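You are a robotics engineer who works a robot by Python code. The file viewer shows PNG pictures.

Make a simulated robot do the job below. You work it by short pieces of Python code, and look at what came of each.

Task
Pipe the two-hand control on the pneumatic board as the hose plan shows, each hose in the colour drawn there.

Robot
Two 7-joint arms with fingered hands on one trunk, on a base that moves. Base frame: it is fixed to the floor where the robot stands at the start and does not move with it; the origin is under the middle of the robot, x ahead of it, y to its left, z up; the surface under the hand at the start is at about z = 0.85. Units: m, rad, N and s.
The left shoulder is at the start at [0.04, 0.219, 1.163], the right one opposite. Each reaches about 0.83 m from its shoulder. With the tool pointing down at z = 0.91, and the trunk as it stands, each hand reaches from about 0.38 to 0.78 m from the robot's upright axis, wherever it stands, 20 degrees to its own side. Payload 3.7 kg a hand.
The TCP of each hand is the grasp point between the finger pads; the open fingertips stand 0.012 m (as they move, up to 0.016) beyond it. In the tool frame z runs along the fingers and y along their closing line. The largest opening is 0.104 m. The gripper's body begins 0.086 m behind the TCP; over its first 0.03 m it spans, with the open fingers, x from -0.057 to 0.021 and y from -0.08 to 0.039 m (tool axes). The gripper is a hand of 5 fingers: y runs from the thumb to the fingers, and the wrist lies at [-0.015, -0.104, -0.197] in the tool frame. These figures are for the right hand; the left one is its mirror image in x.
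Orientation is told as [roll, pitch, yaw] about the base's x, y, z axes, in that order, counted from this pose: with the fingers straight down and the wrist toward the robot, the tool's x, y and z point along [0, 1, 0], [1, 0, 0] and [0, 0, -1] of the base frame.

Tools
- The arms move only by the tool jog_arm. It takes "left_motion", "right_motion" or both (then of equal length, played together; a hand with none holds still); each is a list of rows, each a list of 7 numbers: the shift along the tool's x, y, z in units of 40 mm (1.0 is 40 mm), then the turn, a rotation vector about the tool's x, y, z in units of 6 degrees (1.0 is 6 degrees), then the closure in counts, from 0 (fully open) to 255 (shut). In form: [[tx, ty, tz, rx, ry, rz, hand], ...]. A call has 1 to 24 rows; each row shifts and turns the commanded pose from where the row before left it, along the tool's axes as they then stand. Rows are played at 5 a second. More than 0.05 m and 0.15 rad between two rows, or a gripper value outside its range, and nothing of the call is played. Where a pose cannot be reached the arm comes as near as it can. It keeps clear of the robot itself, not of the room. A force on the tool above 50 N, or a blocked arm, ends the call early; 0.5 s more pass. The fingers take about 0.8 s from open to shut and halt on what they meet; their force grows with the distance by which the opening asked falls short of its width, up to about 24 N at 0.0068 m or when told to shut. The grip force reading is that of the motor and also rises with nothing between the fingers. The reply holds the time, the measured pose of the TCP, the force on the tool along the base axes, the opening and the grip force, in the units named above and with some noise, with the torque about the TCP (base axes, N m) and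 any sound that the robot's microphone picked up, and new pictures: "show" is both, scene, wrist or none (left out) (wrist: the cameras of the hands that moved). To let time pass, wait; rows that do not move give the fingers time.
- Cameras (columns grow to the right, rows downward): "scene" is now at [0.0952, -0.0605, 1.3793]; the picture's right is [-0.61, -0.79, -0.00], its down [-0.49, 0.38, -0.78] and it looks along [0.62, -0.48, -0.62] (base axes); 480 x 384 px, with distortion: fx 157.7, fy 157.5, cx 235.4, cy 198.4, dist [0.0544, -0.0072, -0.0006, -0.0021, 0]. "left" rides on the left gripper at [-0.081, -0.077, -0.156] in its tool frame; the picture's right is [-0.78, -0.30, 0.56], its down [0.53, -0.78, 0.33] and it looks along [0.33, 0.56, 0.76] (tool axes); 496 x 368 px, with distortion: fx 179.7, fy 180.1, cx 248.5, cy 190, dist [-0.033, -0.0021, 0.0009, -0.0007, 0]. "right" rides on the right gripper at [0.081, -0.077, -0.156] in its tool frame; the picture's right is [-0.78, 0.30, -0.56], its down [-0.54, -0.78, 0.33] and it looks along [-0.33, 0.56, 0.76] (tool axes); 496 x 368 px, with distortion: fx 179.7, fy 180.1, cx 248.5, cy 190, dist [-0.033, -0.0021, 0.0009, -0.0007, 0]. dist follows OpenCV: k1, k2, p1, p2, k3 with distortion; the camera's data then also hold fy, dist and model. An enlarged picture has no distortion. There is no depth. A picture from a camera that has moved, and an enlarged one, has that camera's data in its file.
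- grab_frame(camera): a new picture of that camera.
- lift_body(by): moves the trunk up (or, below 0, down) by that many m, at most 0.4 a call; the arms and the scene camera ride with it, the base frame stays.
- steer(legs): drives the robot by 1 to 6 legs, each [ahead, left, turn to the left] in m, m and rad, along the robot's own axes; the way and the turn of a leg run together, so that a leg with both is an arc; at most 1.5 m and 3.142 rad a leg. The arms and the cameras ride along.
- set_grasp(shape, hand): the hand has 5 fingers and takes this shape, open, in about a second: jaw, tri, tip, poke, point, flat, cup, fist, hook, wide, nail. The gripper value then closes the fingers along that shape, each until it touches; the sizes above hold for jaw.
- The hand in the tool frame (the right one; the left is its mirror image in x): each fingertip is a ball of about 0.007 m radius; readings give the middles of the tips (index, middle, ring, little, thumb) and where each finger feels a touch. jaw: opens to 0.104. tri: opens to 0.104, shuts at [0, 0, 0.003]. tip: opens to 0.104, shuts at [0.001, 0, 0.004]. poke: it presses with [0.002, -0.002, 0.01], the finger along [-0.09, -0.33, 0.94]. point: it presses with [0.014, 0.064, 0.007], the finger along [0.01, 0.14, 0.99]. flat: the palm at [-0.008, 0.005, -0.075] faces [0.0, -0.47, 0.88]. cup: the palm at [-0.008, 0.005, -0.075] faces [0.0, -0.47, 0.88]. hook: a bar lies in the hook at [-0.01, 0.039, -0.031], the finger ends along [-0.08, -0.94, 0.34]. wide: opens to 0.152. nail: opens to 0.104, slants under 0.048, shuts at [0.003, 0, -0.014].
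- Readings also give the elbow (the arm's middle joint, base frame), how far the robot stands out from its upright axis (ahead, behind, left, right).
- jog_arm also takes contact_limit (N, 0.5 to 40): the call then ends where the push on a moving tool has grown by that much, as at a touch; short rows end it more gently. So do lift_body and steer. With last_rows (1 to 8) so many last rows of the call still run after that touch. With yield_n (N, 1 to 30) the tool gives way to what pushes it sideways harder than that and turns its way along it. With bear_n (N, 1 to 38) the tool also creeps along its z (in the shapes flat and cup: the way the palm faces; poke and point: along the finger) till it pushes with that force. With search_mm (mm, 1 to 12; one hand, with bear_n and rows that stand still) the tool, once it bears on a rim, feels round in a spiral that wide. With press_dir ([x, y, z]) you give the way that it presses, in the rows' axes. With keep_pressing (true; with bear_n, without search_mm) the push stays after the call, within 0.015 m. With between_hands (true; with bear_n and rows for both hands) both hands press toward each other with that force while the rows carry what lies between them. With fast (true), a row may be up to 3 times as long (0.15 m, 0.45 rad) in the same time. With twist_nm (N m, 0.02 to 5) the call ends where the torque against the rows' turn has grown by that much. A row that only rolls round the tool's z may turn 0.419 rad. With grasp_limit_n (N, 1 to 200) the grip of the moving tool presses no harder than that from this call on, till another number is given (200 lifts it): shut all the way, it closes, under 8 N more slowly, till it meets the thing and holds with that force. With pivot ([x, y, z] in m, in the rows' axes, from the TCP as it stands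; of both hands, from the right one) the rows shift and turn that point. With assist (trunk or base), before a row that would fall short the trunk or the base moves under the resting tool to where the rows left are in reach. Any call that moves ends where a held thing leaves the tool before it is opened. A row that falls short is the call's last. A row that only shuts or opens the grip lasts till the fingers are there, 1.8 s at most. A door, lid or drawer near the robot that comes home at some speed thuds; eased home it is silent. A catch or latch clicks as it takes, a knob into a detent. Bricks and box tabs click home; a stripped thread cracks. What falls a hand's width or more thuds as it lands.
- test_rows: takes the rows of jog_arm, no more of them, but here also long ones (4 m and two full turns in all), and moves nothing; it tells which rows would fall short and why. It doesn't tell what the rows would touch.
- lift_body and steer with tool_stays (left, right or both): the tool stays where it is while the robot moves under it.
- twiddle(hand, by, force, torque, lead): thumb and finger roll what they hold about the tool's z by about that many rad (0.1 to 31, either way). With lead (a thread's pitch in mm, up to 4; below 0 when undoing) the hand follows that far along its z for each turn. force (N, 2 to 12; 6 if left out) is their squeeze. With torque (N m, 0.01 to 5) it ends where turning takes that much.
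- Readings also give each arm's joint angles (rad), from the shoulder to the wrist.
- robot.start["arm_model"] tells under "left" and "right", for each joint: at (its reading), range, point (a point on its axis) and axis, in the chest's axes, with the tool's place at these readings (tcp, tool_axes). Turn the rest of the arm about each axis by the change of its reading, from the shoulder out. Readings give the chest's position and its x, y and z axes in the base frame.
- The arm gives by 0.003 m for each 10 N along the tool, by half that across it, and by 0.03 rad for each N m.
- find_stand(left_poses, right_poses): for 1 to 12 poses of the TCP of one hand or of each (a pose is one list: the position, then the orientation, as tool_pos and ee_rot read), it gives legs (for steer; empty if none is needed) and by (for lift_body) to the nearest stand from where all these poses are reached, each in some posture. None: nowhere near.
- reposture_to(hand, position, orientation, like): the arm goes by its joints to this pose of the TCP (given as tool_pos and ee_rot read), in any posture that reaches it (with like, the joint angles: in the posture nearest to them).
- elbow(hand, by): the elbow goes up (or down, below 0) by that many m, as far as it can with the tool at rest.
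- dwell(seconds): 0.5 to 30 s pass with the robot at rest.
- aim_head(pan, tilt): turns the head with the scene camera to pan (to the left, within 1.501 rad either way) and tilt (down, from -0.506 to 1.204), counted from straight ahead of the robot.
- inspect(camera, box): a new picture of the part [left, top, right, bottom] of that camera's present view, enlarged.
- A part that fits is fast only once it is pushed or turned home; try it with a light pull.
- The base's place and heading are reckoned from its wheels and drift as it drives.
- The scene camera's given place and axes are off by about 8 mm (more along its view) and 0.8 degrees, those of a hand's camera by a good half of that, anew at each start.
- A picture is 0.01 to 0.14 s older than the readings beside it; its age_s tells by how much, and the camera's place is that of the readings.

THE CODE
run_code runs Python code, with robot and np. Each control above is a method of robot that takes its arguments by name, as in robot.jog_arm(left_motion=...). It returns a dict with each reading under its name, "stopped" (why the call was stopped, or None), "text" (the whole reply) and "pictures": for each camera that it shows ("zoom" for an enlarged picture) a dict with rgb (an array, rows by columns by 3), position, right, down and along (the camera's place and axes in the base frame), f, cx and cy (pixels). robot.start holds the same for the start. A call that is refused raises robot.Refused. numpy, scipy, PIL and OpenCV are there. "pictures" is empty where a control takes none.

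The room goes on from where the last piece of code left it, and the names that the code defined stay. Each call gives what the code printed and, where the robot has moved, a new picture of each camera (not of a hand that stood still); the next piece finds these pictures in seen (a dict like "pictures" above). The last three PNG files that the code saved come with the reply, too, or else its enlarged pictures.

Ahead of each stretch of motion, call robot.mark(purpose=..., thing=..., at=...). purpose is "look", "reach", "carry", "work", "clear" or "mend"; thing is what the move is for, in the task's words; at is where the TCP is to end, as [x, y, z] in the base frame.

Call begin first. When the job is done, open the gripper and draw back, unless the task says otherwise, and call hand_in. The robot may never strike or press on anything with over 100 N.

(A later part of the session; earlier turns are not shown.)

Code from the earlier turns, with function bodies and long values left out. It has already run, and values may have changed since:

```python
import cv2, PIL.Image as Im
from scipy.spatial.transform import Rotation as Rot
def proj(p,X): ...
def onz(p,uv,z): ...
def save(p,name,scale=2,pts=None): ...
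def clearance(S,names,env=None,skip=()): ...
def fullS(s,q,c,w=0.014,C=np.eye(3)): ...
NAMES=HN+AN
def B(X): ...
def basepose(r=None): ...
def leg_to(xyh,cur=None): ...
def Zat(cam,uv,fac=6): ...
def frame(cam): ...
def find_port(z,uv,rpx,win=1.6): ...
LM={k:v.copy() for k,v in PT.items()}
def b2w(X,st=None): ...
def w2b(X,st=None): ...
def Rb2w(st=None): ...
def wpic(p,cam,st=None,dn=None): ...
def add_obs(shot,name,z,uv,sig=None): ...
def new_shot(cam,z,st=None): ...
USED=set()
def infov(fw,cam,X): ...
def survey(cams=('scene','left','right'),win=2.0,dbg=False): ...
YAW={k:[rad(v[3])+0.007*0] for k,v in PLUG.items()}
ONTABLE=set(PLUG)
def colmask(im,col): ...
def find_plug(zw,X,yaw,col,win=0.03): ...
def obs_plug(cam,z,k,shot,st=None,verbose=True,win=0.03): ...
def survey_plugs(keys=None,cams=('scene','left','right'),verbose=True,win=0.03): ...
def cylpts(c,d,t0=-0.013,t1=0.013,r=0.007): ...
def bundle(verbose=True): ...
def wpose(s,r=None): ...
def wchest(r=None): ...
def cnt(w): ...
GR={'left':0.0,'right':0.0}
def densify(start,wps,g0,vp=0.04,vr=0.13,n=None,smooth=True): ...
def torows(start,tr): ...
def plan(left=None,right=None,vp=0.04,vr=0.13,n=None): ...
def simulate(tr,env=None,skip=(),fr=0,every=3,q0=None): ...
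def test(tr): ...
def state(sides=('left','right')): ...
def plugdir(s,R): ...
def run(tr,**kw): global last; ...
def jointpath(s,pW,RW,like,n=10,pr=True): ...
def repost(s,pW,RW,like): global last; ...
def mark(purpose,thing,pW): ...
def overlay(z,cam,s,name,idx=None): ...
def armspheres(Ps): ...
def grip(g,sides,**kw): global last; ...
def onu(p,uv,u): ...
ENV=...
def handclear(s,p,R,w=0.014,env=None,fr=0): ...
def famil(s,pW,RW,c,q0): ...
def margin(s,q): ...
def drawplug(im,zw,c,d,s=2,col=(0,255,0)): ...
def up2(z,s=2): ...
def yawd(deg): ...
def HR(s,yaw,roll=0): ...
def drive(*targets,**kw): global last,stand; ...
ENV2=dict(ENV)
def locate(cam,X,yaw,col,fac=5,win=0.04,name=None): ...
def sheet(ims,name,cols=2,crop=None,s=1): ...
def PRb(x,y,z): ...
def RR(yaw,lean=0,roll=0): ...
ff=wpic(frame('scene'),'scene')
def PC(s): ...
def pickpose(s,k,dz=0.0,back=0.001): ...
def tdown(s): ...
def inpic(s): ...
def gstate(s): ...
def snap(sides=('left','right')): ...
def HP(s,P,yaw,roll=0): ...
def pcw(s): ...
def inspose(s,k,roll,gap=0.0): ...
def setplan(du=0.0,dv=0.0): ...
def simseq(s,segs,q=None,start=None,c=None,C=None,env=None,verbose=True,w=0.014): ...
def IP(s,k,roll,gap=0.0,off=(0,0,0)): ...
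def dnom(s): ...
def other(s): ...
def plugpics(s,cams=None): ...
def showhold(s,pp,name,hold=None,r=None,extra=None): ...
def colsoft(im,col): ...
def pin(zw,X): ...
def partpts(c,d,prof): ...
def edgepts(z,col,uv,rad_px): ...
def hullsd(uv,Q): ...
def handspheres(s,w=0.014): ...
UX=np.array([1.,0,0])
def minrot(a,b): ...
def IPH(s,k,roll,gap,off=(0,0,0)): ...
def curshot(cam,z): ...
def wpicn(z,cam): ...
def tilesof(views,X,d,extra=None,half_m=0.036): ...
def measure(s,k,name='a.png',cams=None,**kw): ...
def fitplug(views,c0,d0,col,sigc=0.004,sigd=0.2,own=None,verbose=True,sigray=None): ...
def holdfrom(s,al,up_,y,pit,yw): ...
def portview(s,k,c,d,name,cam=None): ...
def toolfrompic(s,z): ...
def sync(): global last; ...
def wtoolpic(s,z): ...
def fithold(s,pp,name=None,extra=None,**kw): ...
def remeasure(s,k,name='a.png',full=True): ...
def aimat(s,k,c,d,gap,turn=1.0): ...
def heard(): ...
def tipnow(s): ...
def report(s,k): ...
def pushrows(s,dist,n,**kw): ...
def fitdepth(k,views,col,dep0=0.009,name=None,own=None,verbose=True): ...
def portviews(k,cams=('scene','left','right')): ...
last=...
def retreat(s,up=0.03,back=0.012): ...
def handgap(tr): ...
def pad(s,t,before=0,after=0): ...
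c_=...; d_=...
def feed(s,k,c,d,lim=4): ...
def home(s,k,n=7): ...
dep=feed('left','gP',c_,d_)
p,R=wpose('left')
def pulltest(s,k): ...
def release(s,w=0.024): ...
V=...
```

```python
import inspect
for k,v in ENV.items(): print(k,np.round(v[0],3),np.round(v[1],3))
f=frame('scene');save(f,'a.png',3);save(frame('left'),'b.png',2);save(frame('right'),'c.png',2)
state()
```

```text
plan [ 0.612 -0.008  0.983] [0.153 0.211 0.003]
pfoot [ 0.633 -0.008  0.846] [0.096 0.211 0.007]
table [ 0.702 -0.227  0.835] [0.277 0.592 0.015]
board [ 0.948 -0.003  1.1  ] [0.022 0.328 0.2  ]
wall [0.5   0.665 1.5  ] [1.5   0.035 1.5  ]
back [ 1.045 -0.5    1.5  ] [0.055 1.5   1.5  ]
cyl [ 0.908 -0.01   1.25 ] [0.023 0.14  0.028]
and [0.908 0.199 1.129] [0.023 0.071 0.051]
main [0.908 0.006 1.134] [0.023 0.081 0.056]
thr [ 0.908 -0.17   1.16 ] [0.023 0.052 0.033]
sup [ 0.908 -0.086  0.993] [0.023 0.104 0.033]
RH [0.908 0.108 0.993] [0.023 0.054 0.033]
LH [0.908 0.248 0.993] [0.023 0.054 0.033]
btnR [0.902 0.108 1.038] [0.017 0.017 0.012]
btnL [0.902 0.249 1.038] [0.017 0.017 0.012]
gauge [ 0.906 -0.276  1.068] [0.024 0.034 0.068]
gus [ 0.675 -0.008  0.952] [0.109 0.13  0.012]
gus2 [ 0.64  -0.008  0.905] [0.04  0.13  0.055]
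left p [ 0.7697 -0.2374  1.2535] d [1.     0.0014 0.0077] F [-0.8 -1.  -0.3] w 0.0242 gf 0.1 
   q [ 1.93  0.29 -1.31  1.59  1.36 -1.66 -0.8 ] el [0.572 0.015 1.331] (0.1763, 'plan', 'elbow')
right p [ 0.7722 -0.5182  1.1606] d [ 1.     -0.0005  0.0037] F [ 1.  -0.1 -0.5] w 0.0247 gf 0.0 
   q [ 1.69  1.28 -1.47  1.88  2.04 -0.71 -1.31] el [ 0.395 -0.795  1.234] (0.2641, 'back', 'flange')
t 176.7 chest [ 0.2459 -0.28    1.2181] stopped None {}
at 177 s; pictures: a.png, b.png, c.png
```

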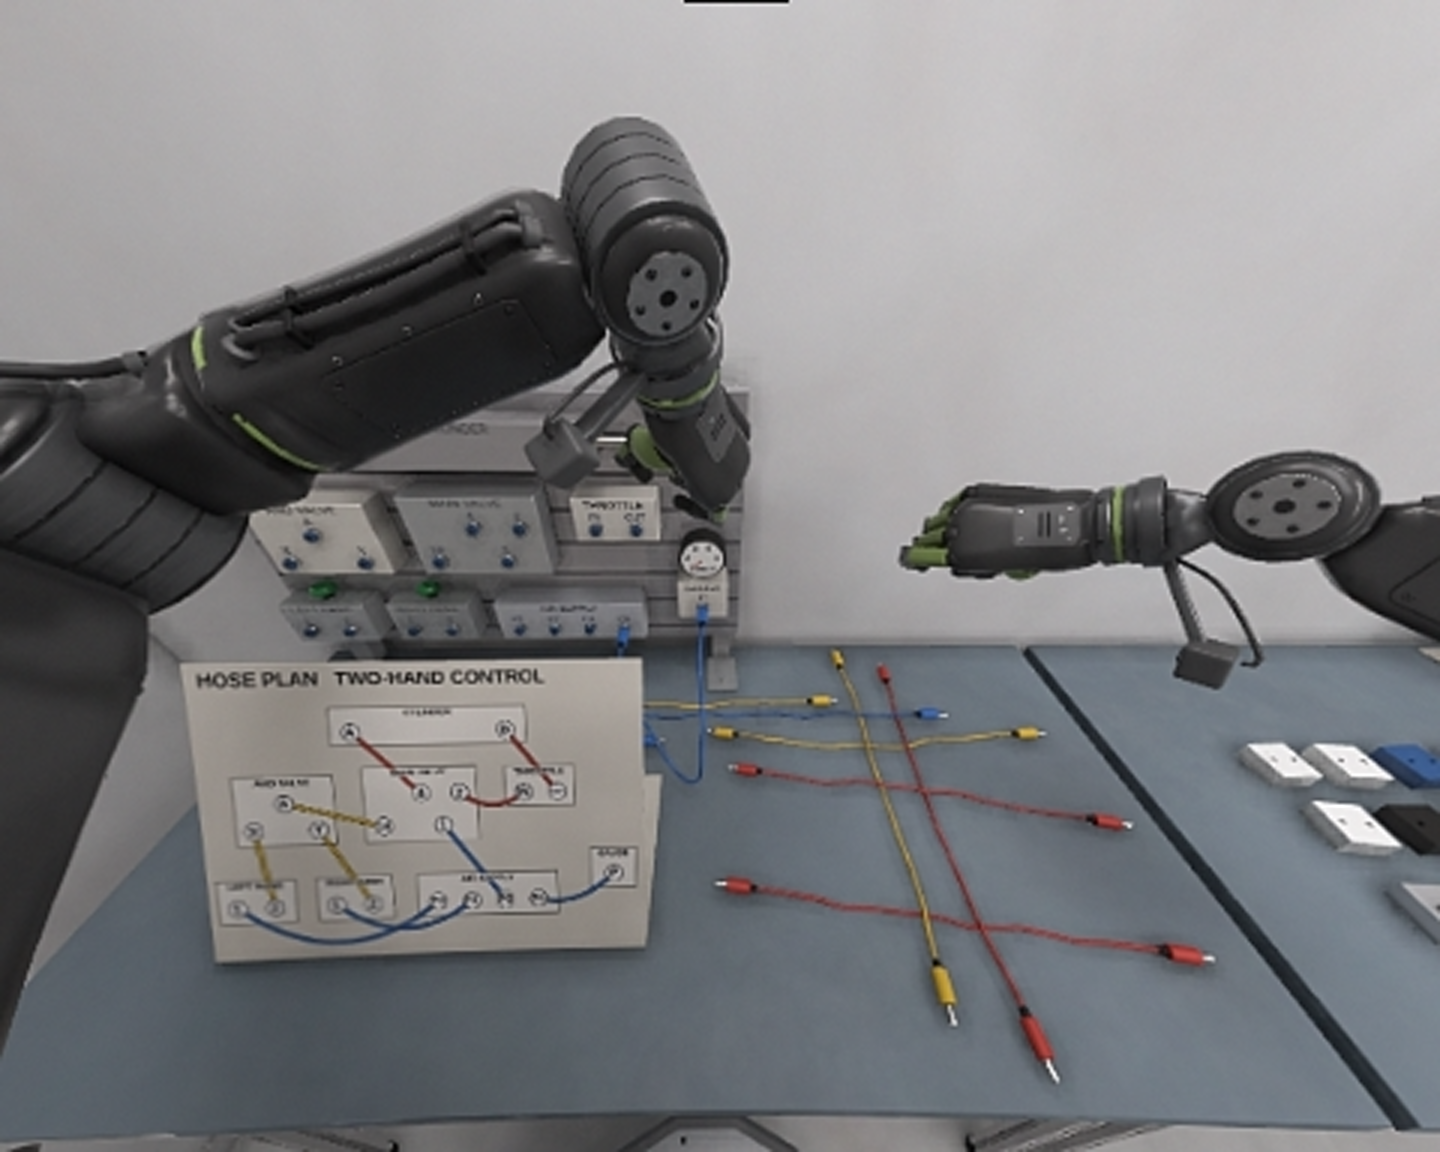

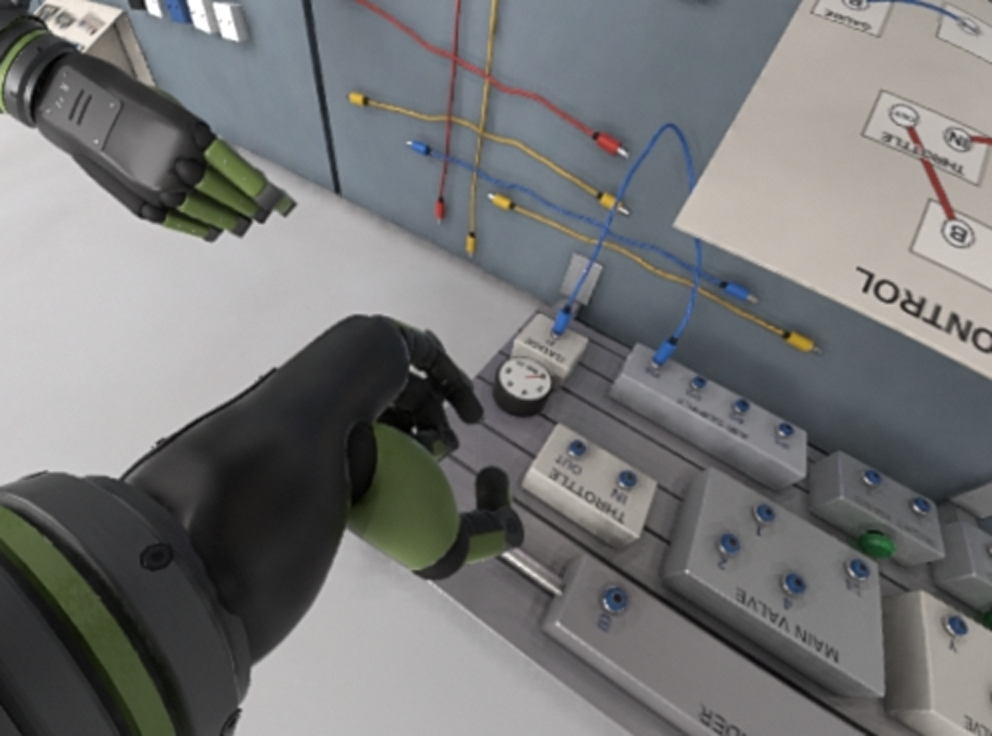

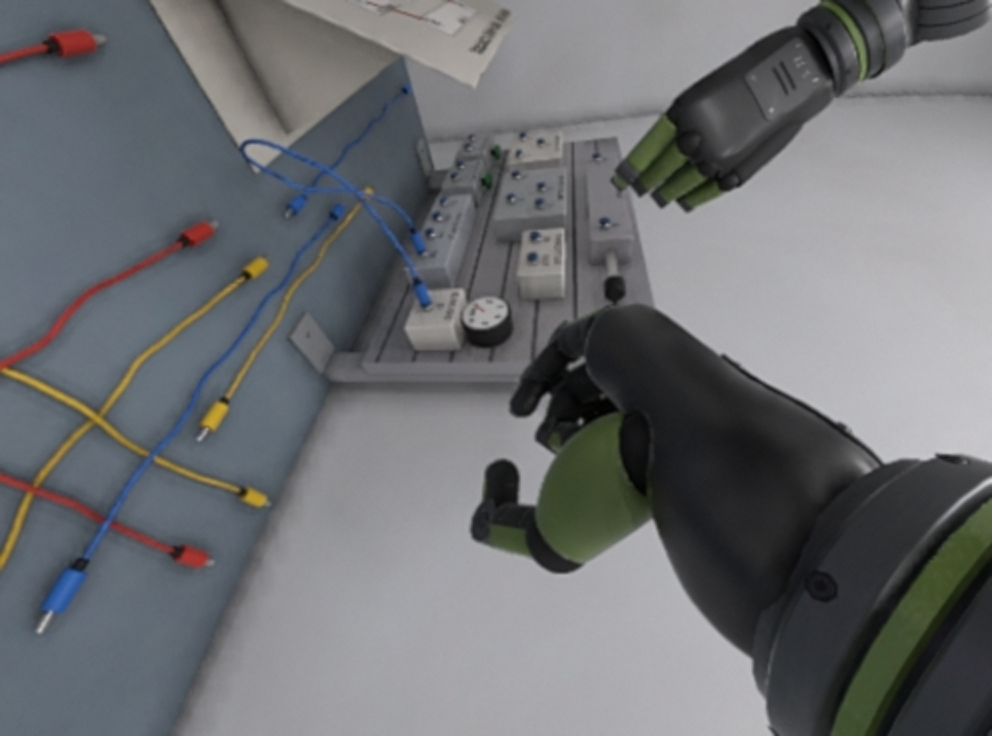

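```python
def bestfam(s,pW,RW,c,q0=None,w=0.019,env=None):
    q0=np.array(last[s+'_joint angles']) if q0 is None else q0
    fam=famil(s,pW,RW,np.array(c,float),q0);out=[]
    for q in fam:
        S,Ps=fullS(s,q,np.array(c,float),w);out.append((clearance(S[20:],NAMES[20:],env),margin(s,q),q,Ps[3]))
    return out
def summ(tag,out):
    ok=[o for o in out if o[0][0]>0.015 and o[1]>0.05]
    if not out: print(tag,'no IK');return
    b=max(out,key=lambda o:min(o[0][0],o[1]))
    print(tag,'n',len(out),'ok',len(ok),'best',b[0],'lim %.2f'%b[1],'q',np.round(b[2],2),'el',np.round(b[3],2), ('elz %.2f..%.2f'%(min(o[3][2] for o in ok),max(o[3][2] for o in ok)) if ok else ''))
setplan(-0.10,0)
print({k:(np.round(LM[k],3),round(np.degrees(np.median(YAW[k])))) for k in ONTABLE})
for cz in (1.16,1.26):
  for c in ((0.25,0.03,cz),(0.25,-0.15,cz),(0.3,-0.3,cz)):
    for s,k in (('left','Dl'),('right','Dr'),('left','Cl'),('right','Cr')):
        p,R=pickpose(s,k)
        if np.linalg.norm(p[:2]-np.array(c[:2]))>0.8: continue
        summ(f'{c} {s} {k}',bestfam(s,p,R,c))
setplan(0,0)
```

```text
{'Jl': (array([ 0.59 , -0.314,  0.858]), 83), 'Gf': (array([ 0.944, -0.505,  0.858]), 3), 'Gn': (array([ 0.506, -0.505,  0.858]), 177), 'Fr': (array([ 0.793, -0.742,  0.858]), -86), 'Cr': (array([ 0.826, -0.616,  0.858]), -90), 'Hn': (array([ 0.472, -0.573,  0.858]), 181), 'Cl': (array([ 0.828, -0.118,  0.858]), 90), 'Er': (array([ 0.852, -0.459,  0.858]), -91), 'Fl': (array([ 0.792, -0.305,  0.858]), 81), 'Hf': (array([ 0.91 , -0.574,  0.858]), -1), 'Jr': (array([ 0.536, -0.75 ,  0.858]), -96), 'Ir': (array([ 0.666, -0.767,  0.858]), -100), 'Il': (array([ 0.733, -0.334,  0.858]), 81), 'Dl': (array([0.779, 0.309, 0.858]), 91), 'Dr': (array([ 0.78 , -0.19 ,  0.858]), -90)}
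(0.25, 0.03, 1.16) left Dl n 38 ok 23 best (0.0361, 'table', 'cam') lim 0.26 q [ 0.69  0.52 -0.88  1.73 -0.14 -1.75  0.4 ] el [0.48 0.4  0.95] elz 0.94..1.22
(0.25, 0.03, 1.16) right Dr n 37 ok 0 best (0.004, 'plan', 'fore') lim 0.21 q [ 1.11  0.53 -1.48  1.69  0.23 -1.8   0.82] el [ 0.54 -0.33  1.04] 
(0.25, 0.03, 1.16) left Cl no IK
(0.25, -0.15, 1.16) left Dl n 41 ok 0 best (0.0128, 'plan', 'fore') lim 0.71 q [ 1.06  1.06 -1.41  1.68  0.28 -1.3   0.67] el [0.44 0.34 1.08] 
(0.25, -0.15, 1.16) right Dr n 31 ok 12 best (0.0289, 'plan', 'fore') lim 0.10 q [ 1.13 -0.   -1.51  1.28  0.24 -1.91  0.88] el [ 0.58 -0.35  1.03] elz 0.98..1.10
(0.25, -0.15, 1.16) left Cl n 28 ok 0 best (-0.0148, 'plan', 'fore') lim 0.07 q [ 1.66 -0.33 -2.48  0.99  1.3  -1.35  1.2 ] el [ 0.59 -0.04  1.17] 
(0.25, -0.15, 1.16) right Cr n 40 ok 27 best (0.0361, 'table', 'cam') lim 0.06 q [ 1.78  0.78 -2.51  1.46  0.6  -0.95  1.1 ] el [ 0.52 -0.58  1.19] elz 0.93..1.19
(0.3, -0.3, 1.16) left Dl n 40 ok 0 best (-0.029, 'plan', 'fore') lim 0.94 q [ 0.28  1.21 -0.45  1.57  0.28 -0.97  0.28] el [0.39 0.21 1.05] 
(0.3, -0.3, 1.16) right Dr no IK
(0.3, -0.3, 1.16) left Cl n 36 ok 3 best (0.0361, 'table', 'cam') lim 0.06 q [ 1.83  0.09 -2.51  1.64  1.03 -1.35  1.5 ] el [ 0.65 -0.06  1.22] elz 1.20..1.22
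(0.3, -0.3, 1.16) right Cr n 39 ok 24 best (0.0361, 'table', 'cam') lim 0.08 q [ 1.8   0.54 -2.48  1.77  0.69 -1.32  1.36] el [ 0.61 -0.67  1.21] elz 0.93..1.21
(0.25, 0.03, 1.26) left Dl n 36 ok 25 best (0.0361, 'table', 'cam') lim 0.48 q [ 0.59  0.47 -0.96  1.51 -0.23 -1.53  0.56] el [0.46 0.38 1.03] elz 0.98..1.23
(0.25, 0.03, 1.26) right Dr n 35 ok 0 best (0.002, 'plan', 'fore') lim 0.08 q [ 1.53  0.19 -2.49  1.46  0.77 -1.33  1.52] el [ 0.6  -0.23  1.23] 
(0.25, 0.03, 1.26) left Cl no IK
(0.25, -0.15, 1.26) left Dl n 41 ok 0 best (0.0003, 'plan', 'fore') lim 0.86 q [ 1.02  0.94 -1.63  1.46  0.17 -1.14  0.91] el [0.46 0.31 1.15] 
(0.25, -0.15, 1.26) right Dr n 29 ok 0 best (-0.0094, 'plan', 'fore') lim 0.31 q [ 0.98 -0.08 -1.58  1.01  0.15 -1.7   0.96] el [ 0.55 -0.32  1.09] 
(0.25, -0.15, 1.26) left Cl n 23 ok 0 best (-0.0256, 'plan', 'fore') lim 0.04 q [ 1.3  -0.37 -2.44  0.62  1.07 -1.3   1.14] el [ 0.57 -0.05  1.17] 
(0.25, -0.15, 1.26) right Cr n 40 ok 40 best (0.0361, 'table', 'cam') lim 0.10 q [ 1.49  0.67 -2.47  1.22  0.48 -0.87  1.27] el [ 0.54 -0.55  1.22] elz 0.99..1.22
(0.3, -0.3, 1.26) left Dl n 40 ok 0 best (-0.0287, 'plan', 'fore') lim 0.24 q [ 1.42  1.12 -2.32  1.34  0.16 -0.73  1.23] el [0.49 0.2  1.22] 
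(0.3, -0.3, 1.26) right Dr no IK
(0.3, -0.3, 1.26) left Cl n 35 ok 5 best (0.0361, 'table', 'cam') lim 0.26 q [ 1.43  0.17 -2.31  1.41  0.71 -1.45  1.42] el [ 0.65 -0.04  1.2 ] elz 1.18..1.22
(0.3, -0.3, 1.26) right Cr n 38 ok 37 best (0.0361, 'table', 'cam') lim 0.11 q [ 1.52  0.47 -2.46  1.55  0.56 -1.27  1.45] el [ 0.63 -0.65  1.23] elz 0.96..1.23
at 177 s; pictures: none, as the robot has not moved
```

```python
mark('look','a free place for the hose plan',wpose('right')[0])
last=robot.aim_head(pan=-0.95,tilt=0.7)
f=frame('scene');fw=wpic(f,'scene')
im=up2(f,3)
for u in np.arange(0.4,1.01,0.1):
    for v in np.arange(-1.8,-0.39,0.1):
        X=np.array([u,v,0.85])
        if (X-fw['position'])@fw['along']>0.1:
            uv=proj(fw,X);cv2.circle(im,tuple(int(x) for x in (uv+.5)*3),2,(255,0,255),-1)
Im.fromarray(im).save('a.png')
```

```text
at 178 s; pictures: scene, a.png
```

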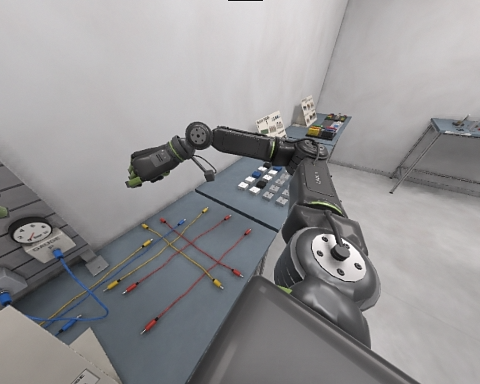

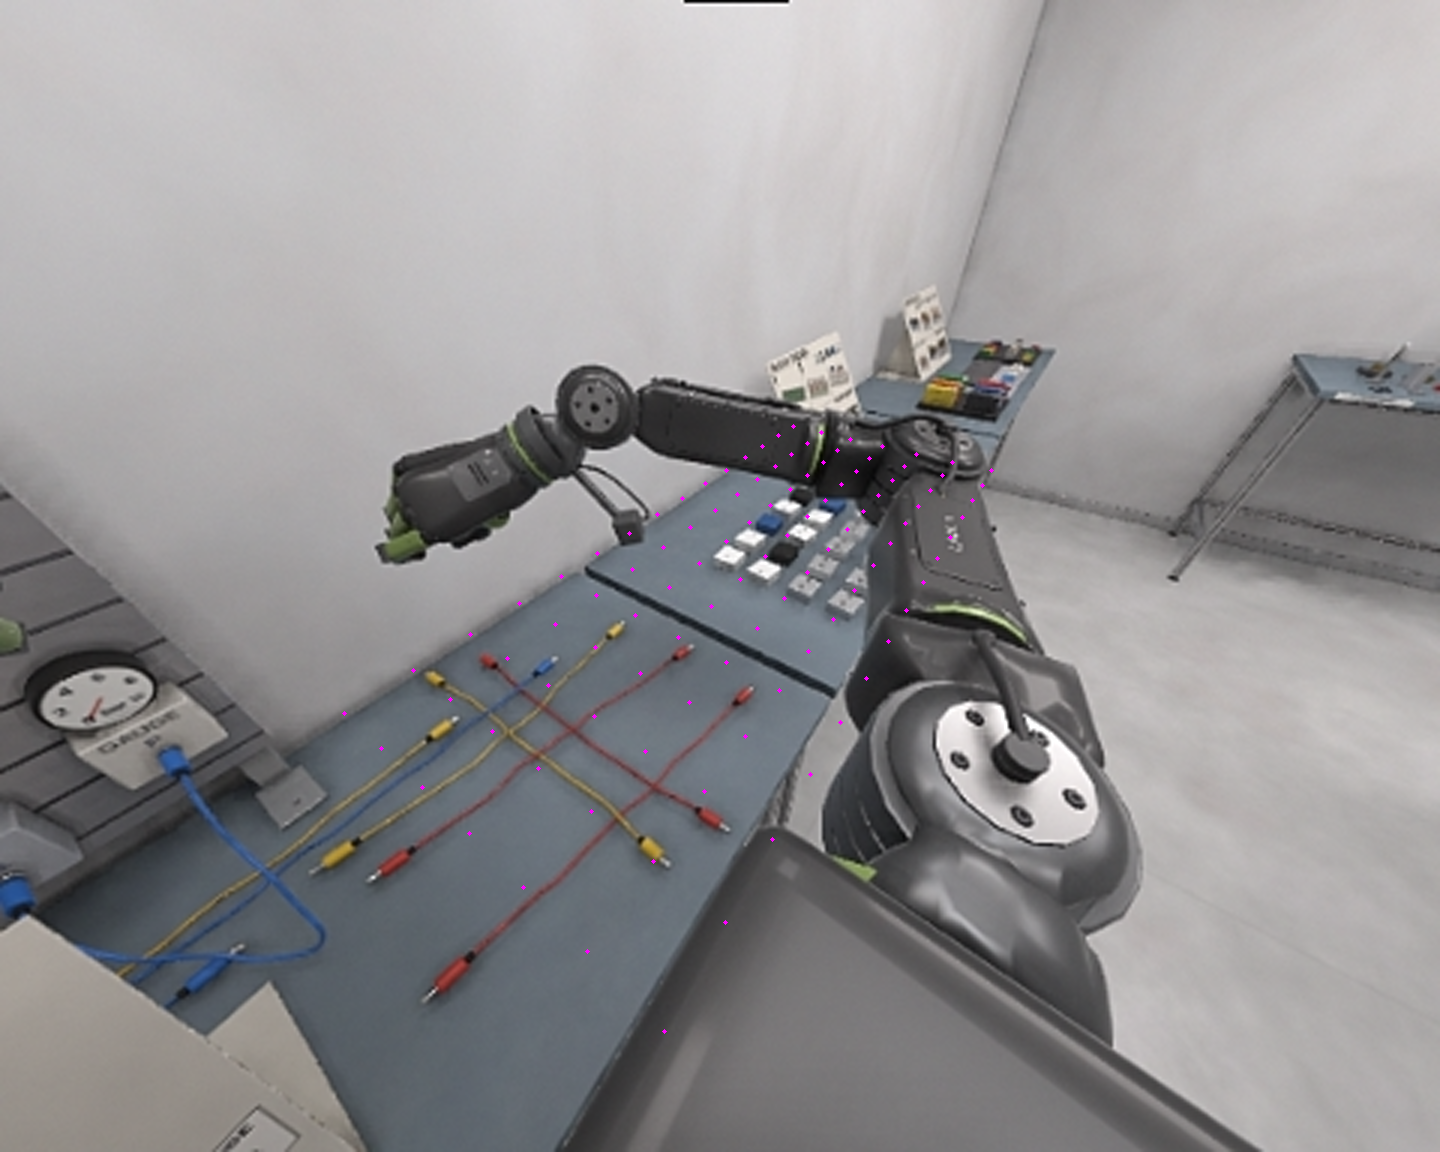

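```python
setplan(0,0)
nrm=np.array([0.266,0,-0.15]);nrm/=np.linalg.norm(nrm)   # into the card
Pc=np.array([0.537+0.15*(1.085-0.85)/0.266,-0.12,1.085])
for yaw,roll in ((0,-40),(20,-25),(40,-15)):
    R=HR('left',yaw,roll);w0=(Pc-nrm*0.035-R@PC('left'),R);w1=(Pc-nrm*0.005-R@PC('left'),R)
    mid=((wpose('left')[0]+w0[0])/2+[-0.03,0,0.05],Rot.from_matrix(np.array([wpose('left')[1],R])).mean().as_matrix())
    print(yaw,roll);simseq('left',[[mid,w0],[w1]],w=0.019)
```

```text
0 -40
  left n9 [ 1.65  0.81 -1.4   2.42  1.18 -1.59 -0.5 ] el [0.51 0.16 1.24] min|q6| 1.59 lim 0.10 dq 0.14 e 0.000 (0.0178, 'plan', 'itip') (0.1087, 'plan', 'flange')
  left n3 [ 1.61  0.81 -1.43  2.34  1.11 -1.54 -0.56] el [0.52 0.16 1.23] min|q6| 1.54 lim 0.12 dq 0.03 e 0.000 (-0.0078, 'plan', 'itip') (0.0791, 'plan', 'flange')
20 -25
  left n9 [ 1.63  0.83 -1.38  2.44  1.08 -1.6  -0.08] el [0.51 0.16 1.24] min|q6| 1.60 lim 0.08 dq 0.15 e 0.000 (0.0146, 'plan', 'itip') (0.1084, 'plan', 'flange')
  left n3 [ 1.59  0.82 -1.42  2.36  1.01 -1.54 -0.13] el [0.51 0.16 1.23] min|q6| 1.54 lim 0.10 dq 0.03 e 0.000 (-0.0107, 'plan', 'iDIP') (0.0789, 'plan', 'flange')
40 -15
  left n9 [ 1.65  0.75 -1.44  2.45  0.96 -1.75  0.36] el [0.53 0.14 1.24] min|q6| 1.67 lim 0.06 dq 0.18 e 0.000 (0.0087, 'plan', 'iDIP') (0.1081, 'plan', 'flange')
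  left n3 [ 1.61  0.76 -1.48  2.37  0.88 -1.68  0.31] el [0.53 0.15 1.23] min|q6| 1.68 lim 0.09 dq 0.03 e 0.000 (-0.0125, 'plan', 'mPIP') (0.0785, 'plan', 'flange')
at 178 s; pictures: none, as the robot has not moved
```

```python
R=HR('left',10,-30);w0=(Pc-nrm*0.036-R@PC('left'),R)
mid=((wpose('left')[0]+w0[0])/2+[-0.03,0,0.05],Rot.from_matrix(np.array([wpose('left')[1],R])).mean().as_matrix())
mark('look','hose plan stand: is it loose?',w0[0]+nrm*0.025)
last=robot.aim_head(pan=0.25,tilt=0.7)
tr=plan(left=[mid,w0]);test(tr);run(tr,contact_limit=None) if False else run(tr)
state(('left',))
fw=wpic(frame('scene'),'scene');uvc=proj(fw,np.array([0.687,0.2,1.116]));uvd=proj(fw,np.array([0.537,-0.218,0.85]))
z0=Zat('scene',uvc,6);y0=Zat('scene',uvd,6)
save(frame('scene'),'a.png',2)
```

```text
every row is in reach
left fingertips at the last pose, as now bent (base frame): [[0.57, -0.333, 1.093], [0.554, -0.326, 1.132], [0.56, -0.333, 1.149], [0.563, -0.339, 1.161], [0.573, -0.299, 1.114]]
left p [ 0.6493 -0.1168  1.0969] d [ 0.9851  0.172  -0.0073] F [ 0.8 -0.7 -0.1] w 0.0242 gf 0.0 
   q [ 1.61  0.85 -1.35  2.43  1.15 -1.56 -0.3 ] el [0.509 0.168 1.234] (0.1106, 'plan', 'flange')
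t 182.4 chest [ 0.2468 -0.2786  1.22  ] stopped None {}
at 182 s; pictures: scene, left, a.png
```

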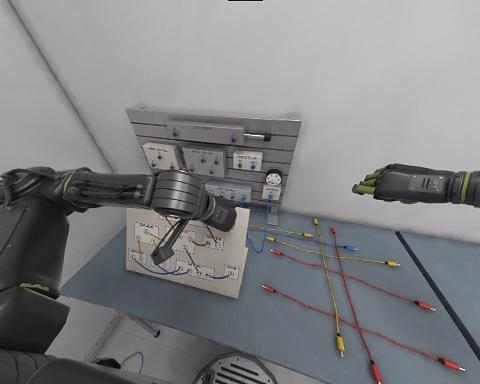

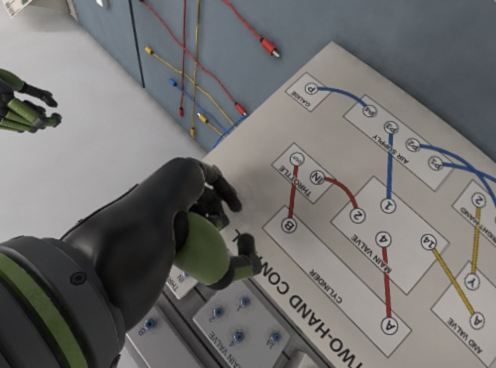

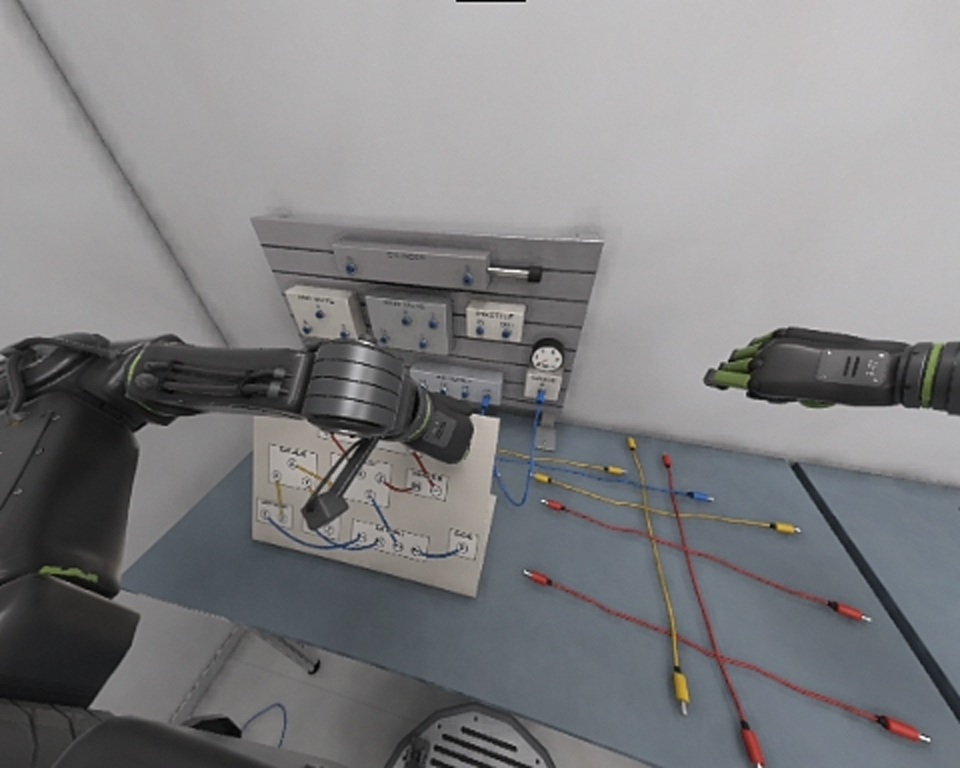

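```python
fw=wpic(frame('scene'),'scene');uvc=proj(fw,np.array([0.687,-0.218,1.116]));uvd=proj(fw,np.array([0.537,-0.218,0.85]))
z0=Zat('scene',uvc,6);y0=Zat('scene',uvd,6)
p,R=wpose('left')
run({'left':[(p+nrm*0.003*(i+1),R,GR['left']) for i in range(9)]},contact_limit=4)
state(('left',));print(last['text'][-900:]);print('moved',(wpose('left')[0]-p)@nrm)
z1=Zat('scene',uvc,6);y1=Zat('scene',uvd,6)
sheet([z0['rgb'],z1['rgb'],y0['rgb'],y1['rgb']],'a.png')
```

```text
left p [ 0.673 -0.115  1.084] d [ 0.9856  0.169  -0.009 ] F [-0.9  0.9  0.9] w 0.0242 gf 0.1 
   q [ 1.57  0.85 -1.38  2.36  1.09 -1.51 -0.36] el [0.509 0.168 1.224] (0.0836, 'plan', 'flange')
t 184.6 chest [ 0.2465 -0.2787  1.22  ] stopped None {'left_touch': [[0.0013, 0.037, -0.0144], None, None, None, None]}
.087, -1.51, -0.358]
left_elbow: [0.5333, 0.0012, 1.2244]
right_tool_pos: [0.5815, -0.7336, 1.1605]
right_ee_rot: [-0.786, -0.175, 1.272]
right_contact_force: [-0.5, 0.3, 0.3]
right_torque: [-0.01, 0.0, 0.01]
right_grip_width: 0.0247
right_gripper_force: 0.0
right_shape: nail
right_fingertips: [[0.0024, 0.0201, -0.0141], [-0.0077, -0.0044, -0.0475], [-0.0246, -0.0068, -0.0549], [-0.0359, -0.0087, -0.0616], [0.0021, -0.0202, -0.0149]]
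right_joint angles: [1.686, 1.283, -1.473, 1.883, 2.04, -0.705, -1.312]
right_elbow: [0.1406, -0.8857, 1.2359]
left joints allow a turn about the tool's z of: [3.665, -0.524]
trunk travel left (down, up): [-0.456, 0.015]
robot x, y, heading: [0.1509, -0.3477, -0.292]
stands out: [0.54, 0.3, 0.51, 0.585]
chest position: [0.1511, -0.3505, 1.22]
chest axes: [[0.957, -0.2902, -0.0017], [0.2902, 0.957, 0.0007], [0.0014, -0.0011, 1.0]]
head pan, tilt: [0.248, 0.7]
moved 0.02698422992188298
at 185 s; pictures: scene, left, a.png
```

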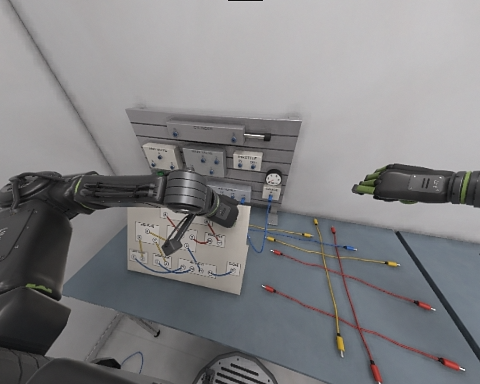

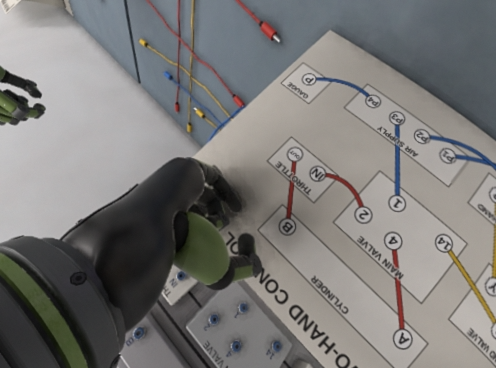

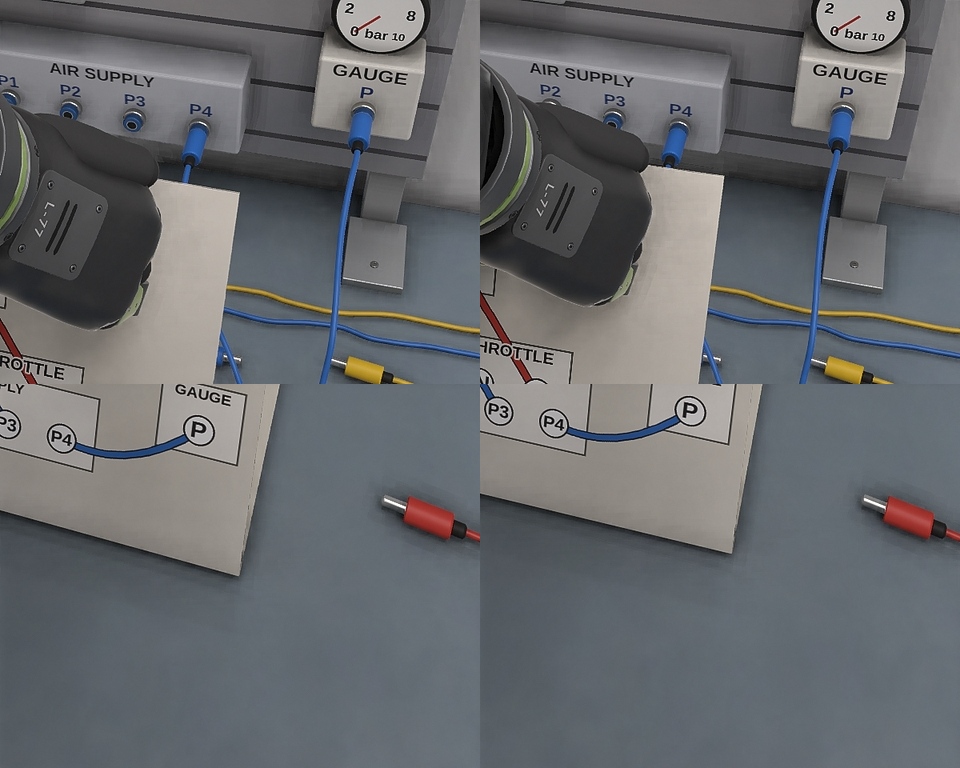

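```python
pics=[]
def walk(name,o,depth=0):
    if isinstance(o,dict):
        if 'rgb' in o and 'along' in o: pics.append((name,o));return
        if depth<3:
            for k,v in list(o.items()): walk(f'{name}[{k}]',v,depth+1)
    elif isinstance(o,(list,tuple)) and depth<3 and len(o)<200:
        for i,v in enumerate(o): walk(f'{name}[{i}]',v,depth+1)
for k,v in list(globals().items()):
    if k not in('pics',) and not k.startswith('__'): walk(k,v)
for n_,p_ in pics: print(n_,p_['rgb'].shape,np.round(p_['position'],2),np.round(p_['along'],2),round(p_['f']))
import os,glob
print(os.getcwd(),glob.glob('*.png')[:80])
```

```text
seen[scene] (384, 480, 3) [ 0.26 -0.36  1.43] [ 0.76 -0.03 -0.65] 158
seen[right] (368, 496, 3) [ 0.4  -0.77  1.2 ] [ 0.92  0.35 -0.2 ] 180
seen[left] (368, 496, 3) [ 0.45 -0.26  1.17] [ 0.72 -0.43 -0.55] 180
r[pictures][scene] (384, 480, 3) [ 0.04 -0.23  1.44] [ 0.76 -0.22 -0.61] 158
S0[scene] (384, 480, 3) [ 0.1  -0.06  1.38] [ 0.62 -0.48 -0.62] 158
S0[right] (368, 496, 3) [ 0.28 -0.29  1.53] [ 0.56 -0.33 -0.76] 180
S0[left] (368, 496, 3) [ 0.28 -0.14  1.53] [ 0.55  0.33 -0.76] 180
sc (384, 480, 3) [ 0.1  -0.06  1.38] [ 0.62 -0.48 -0.62] 158
L (368, 496, 3) [ 0.28 -0.14  1.53] [ 0.55  0.33 -0.76] 180
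Rr (368, 496, 3) [ 0.28 -0.29  1.53] [ 0.56 -0.33 -0.76] 180
zs (384, 480, 3) [ 0.1  -0.06  1.38] [ 0.62 -0.48 -0.62] 495
zl (369, 496, 3) [ 0.28 -0.14  1.53] [ 0.55  0.33 -0.76] 388
zr (369, 496, 3) [ 0.28 -0.29  1.53] [ 0.56 -0.33 -0.76] 348
z (368, 496, 3) [ 0.28 -0.29  1.53] [ 0.56 -0.33 -0.76] 180
obs[0][0] (369, 496, 3) [ 0.28 -0.14  1.53] [ 0.55  0.33 -0.76] 388
obs[1][0] (369, 496, 3) [ 0.28 -0.29  1.53] [ 0.56 -0.33 -0.76] 348
z1 (384, 480, 3) [ 0.26 -0.36  1.43] [ 0.76 -0.03 -0.65] 947
z2 (369, 496, 3) [ 0.32 -0.    1.32] [ 0.62 -0.74 -0.27] 499
z3 (369, 496, 3) [ 0.18 -0.46  1.29] [ 0.95  0.31 -0.07] 612
zA (384, 480, 3) [ 0.1  -0.06  1.38] [ 0.62 -0.48 -0.62] 948
zB (384, 480, 3) [ 0.1  -0.06  1.38] [ 0.62 -0.48 -0.62] 961
z4 (384, 480, 3) [ 0.1  -0.06  1.38] [ 0.62 -0.48 -0.62] 950
z5 (384, 480, 3) [ 0.1  -0.06  1.38] [ 0.62 -0.48 -0.62] 950
z6 (384, 480, 3) [ 0.1  -0.06  1.38] [ 0.62 -0.48 -0.62] 960
zl2 (369, 496, 3) [ 0.28 -0.14  1.53] [ 0.55  0.33 -0.76] 306
zr2 (369, 496, 3) [ 0.28 -0.29  1.53] [ 0.56 -0.33 -0.76] 282
a (384, 480, 3) [ 0.04 -0.23  1.44] [ 0.76 -0.22 -0.61] 958
b (369, 496, 3) [ 0.15 -0.41  1.59] [ 0.63  0.17 -0.76] 1070
VIEWS[0][pic] (384, 480, 3) [ 0.1  -0.06  1.38] [ 0.62 -0.48 -0.62] 495
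VIEWS[1][pic] (369, 496, 3) [ 0.28 -0.14  1.53] [ 0.55  0.33 -0.76] 388
VIEWS[2][pic] (369, 496, 3) [ 0.28 -0.29  1.53] [ 0.56 -0.33 -0.76] 348
F[scene] (384, 480, 3) [ 0.04 -0.23  1.44] [ 0.76 -0.22 -0.61] 158
F[left] (368, 496, 3) [ 0.15 -0.41  1.59] [ 0.63  0.17 -0.76] 180
F[right] (368, 496, 3) [ 0.11 -0.55  1.6 ] [ 0.44 -0.48 -0.76] 180
f (384, 480, 3) [ 0.2  -0.45  1.43] [ 0.24 -0.72 -0.65] 158
zpre[left] (369, 496, 3) [ 0.33 -0.23  0.94] [ 0.74  0.52 -0.43] 824
zpre[right] (369, 496, 3) [ 0.28 -0.4   0.94] [ 0.34 -0.84 -0.43] 823
w2 (369, 496, 3) [ 0.27 -0.34  1.59] [ 0.55  0.34 -0.76] 596
w3 (384, 480, 3) [ 0.1  -0.21  1.44] [ 0.8   0.01 -0.6 ] 586
ws (384, 480, 3) [ 0.1  -0.03  1.38] [ 0.73 -0.28 -0.62] 495
wl (369, 496, 3) [ 0.31 -0.05  1.53] [ 0.43  0.48 -0.76] 388
wr (369, 496, 3) [ 0.36 -0.19  1.53] [ 0.62 -0.15 -0.77] 348
wb (369, 496, 3) [ 0.27 -0.34  1.59] [ 0.55  0.34 -0.76] 1070
wc (369, 496, 3) [ 0.27 -0.49  1.59] [ 0.55 -0.33 -0.77] 916
wa (384, 480, 3) [ 0.1  -0.21  1.44] [ 0.8   0.01 -0.6 ] 958
zw (384, 480, 3) [ 0.1  -0.2   1.45] [ 0.8   0.01 -0.6 ] 743
ws_ (384, 480, 3) [ 0.1  -0.2   1.45] [ 0.8   0.01 -0.6 ] 158
o1[4] (369, 496, 3) [ 0.21 -0.09  0.36] [ 0.51 -0.39 -0.77] 880
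o2[4] (369, 496, 3) [ 0.21 -0.08  0.26] [ 0.51 -0.4  -0.77] 887
o3[4] (369, 496, 3) [ 0.22 -0.08  0.18] [ 0.41 -0.49 -0.77] 891
ff (384, 480, 3) [-0.12  0.02  1.44] [ 0.35  0.72 -0.6 ] 158
FLOOR_PIC (384, 480, 3) [-0.12  0.02  1.44] [ 0.35  0.72 -0.6 ] 963
zz (384, 480, 3) [ 0.08 -0.14  1.44] [ 0.76 -0.23 -0.61] 972
q_ (384, 480, 3) [ 0.1  -0.06  1.38] [ 0.62 -0.48 -0.62] 972
wz (384, 480, 3) [ 0.1  -0.03  1.38] [ 0.73 -0.28 -0.62] 972
sc1 (384, 480, 3) [ 0.08 -0.14  1.44] [ 0.76 -0.23 -0.61] 158
PP[right][right] (369, 496, 3) [ 0.49 -0.57  1.35] [ 0.92  0.36 -0.15] 1072
PP[right][left] (369, 496, 3) [ 0.62 -0.14  1.39] [ 0.59 -0.7  -0.39] 1006
PP[right][scene] (384, 480, 3) [ 0.26 -0.38  1.44] [ 0.76 -0.23 -0.61] 951
PP[left][left] (369, 496, 3) [ 0.62 -0.14  1.39] [ 0.59 -0.7  -0.39] 1072
PP[left][right] (369, 496, 3) [ 0.49 -0.57  1.35] [ 0.92  0.36 -0.15] 1031
PP[left][scene] (384, 480, 3) [ 0.26 -0.38  1.44] [ 0.76 -0.23 -0.61] 965
fw (384, 480, 3) [ 0.35 -0.26  1.44] [ 0.74  0.19 -0.64] 158
pp[left] (369, 496, 3) [ 0.58 -0.5   1.14] [ 0.64 -0.14 -0.76] 1072
pp[right] (369, 496, 3) [ 0.4  -0.76  1.2 ] [ 0.92  0.35 -0.2 ] 1062
pp[scene] (384, 480, 3) [ 0.26 -0.39  1.44] [ 0.76 -0.23 -0.61] 947
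V[0][1] (384, 480, 3) [ 0.36 -0.28  1.44] [ 0.8  0.  -0.6] 947
V[1][1] (369, 496, 3) [ 0.6  -0.21  1.34] [ 0.78 -0.23 -0.59] 1067
V[2][1] (369, 496, 3) [ 0.61 -0.6   1.2 ] [ 0.78  0.6  -0.2 ] 1064
z0 (384, 480, 3) [ 0.26 -0.36  1.43] [ 0.76 -0.03 -0.65] 947
y0 (384, 480, 3) [ 0.26 -0.36  1.43] [ 0.76 -0.03 -0.65] 958
y1 (384, 480, 3) [ 0.26 -0.36  1.43] [ 0.76 -0.03 -0.65] 958
/workdir/runs/start0 ['a.png', 'c.png', 'tiles.png', 'b.png']
at 185 s; pictures: none, as the robot has not moved
```

```python
save(ff,'a.png',3)
# plan corners now
z1w=wpicn(z1,'scene');y1w=wpicn(y1,'scene');z0w=wpicn(z0,'scene');y0w=wpicn(y0,'scene')
print('bottom right before/after',onz(y0w,(240,192),0.85),onz(y1w,(252,169),0.85))
print('top right before/after',onz(z0w,(239,191),1.116),onz(z1w,(244,175),1.116))
fw=wpic(frame('scene'),'scene');zl_=Zat('scene',proj(fw,np.array([0.537,0.202,0.85])),6);save(zl_,'b.png',2);zlw=wpicn(zl_,'scene');print(proj(zlw,np.array([0.537,0.202,0.85])))
for k in ('wood','bin'): print(k,ENV2[k][0],ENV2[k][1])
```

```text
bottom right before/after [ 0.5385 -0.2176  0.85  ] [ 0.551  -0.2216  0.85  ]
top right before/after [ 0.6877 -0.2171  1.116 ] [ 0.6995 -0.2176  1.116 ]
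[235.6286 191.6928]
wood [-1.03   0.265  0.46 ] [0.47  0.365 0.46 ]
bin [-0.28   0.45   0.225] [0.19  0.18  0.225]
at 185 s; pictures: a.png, b.png
```

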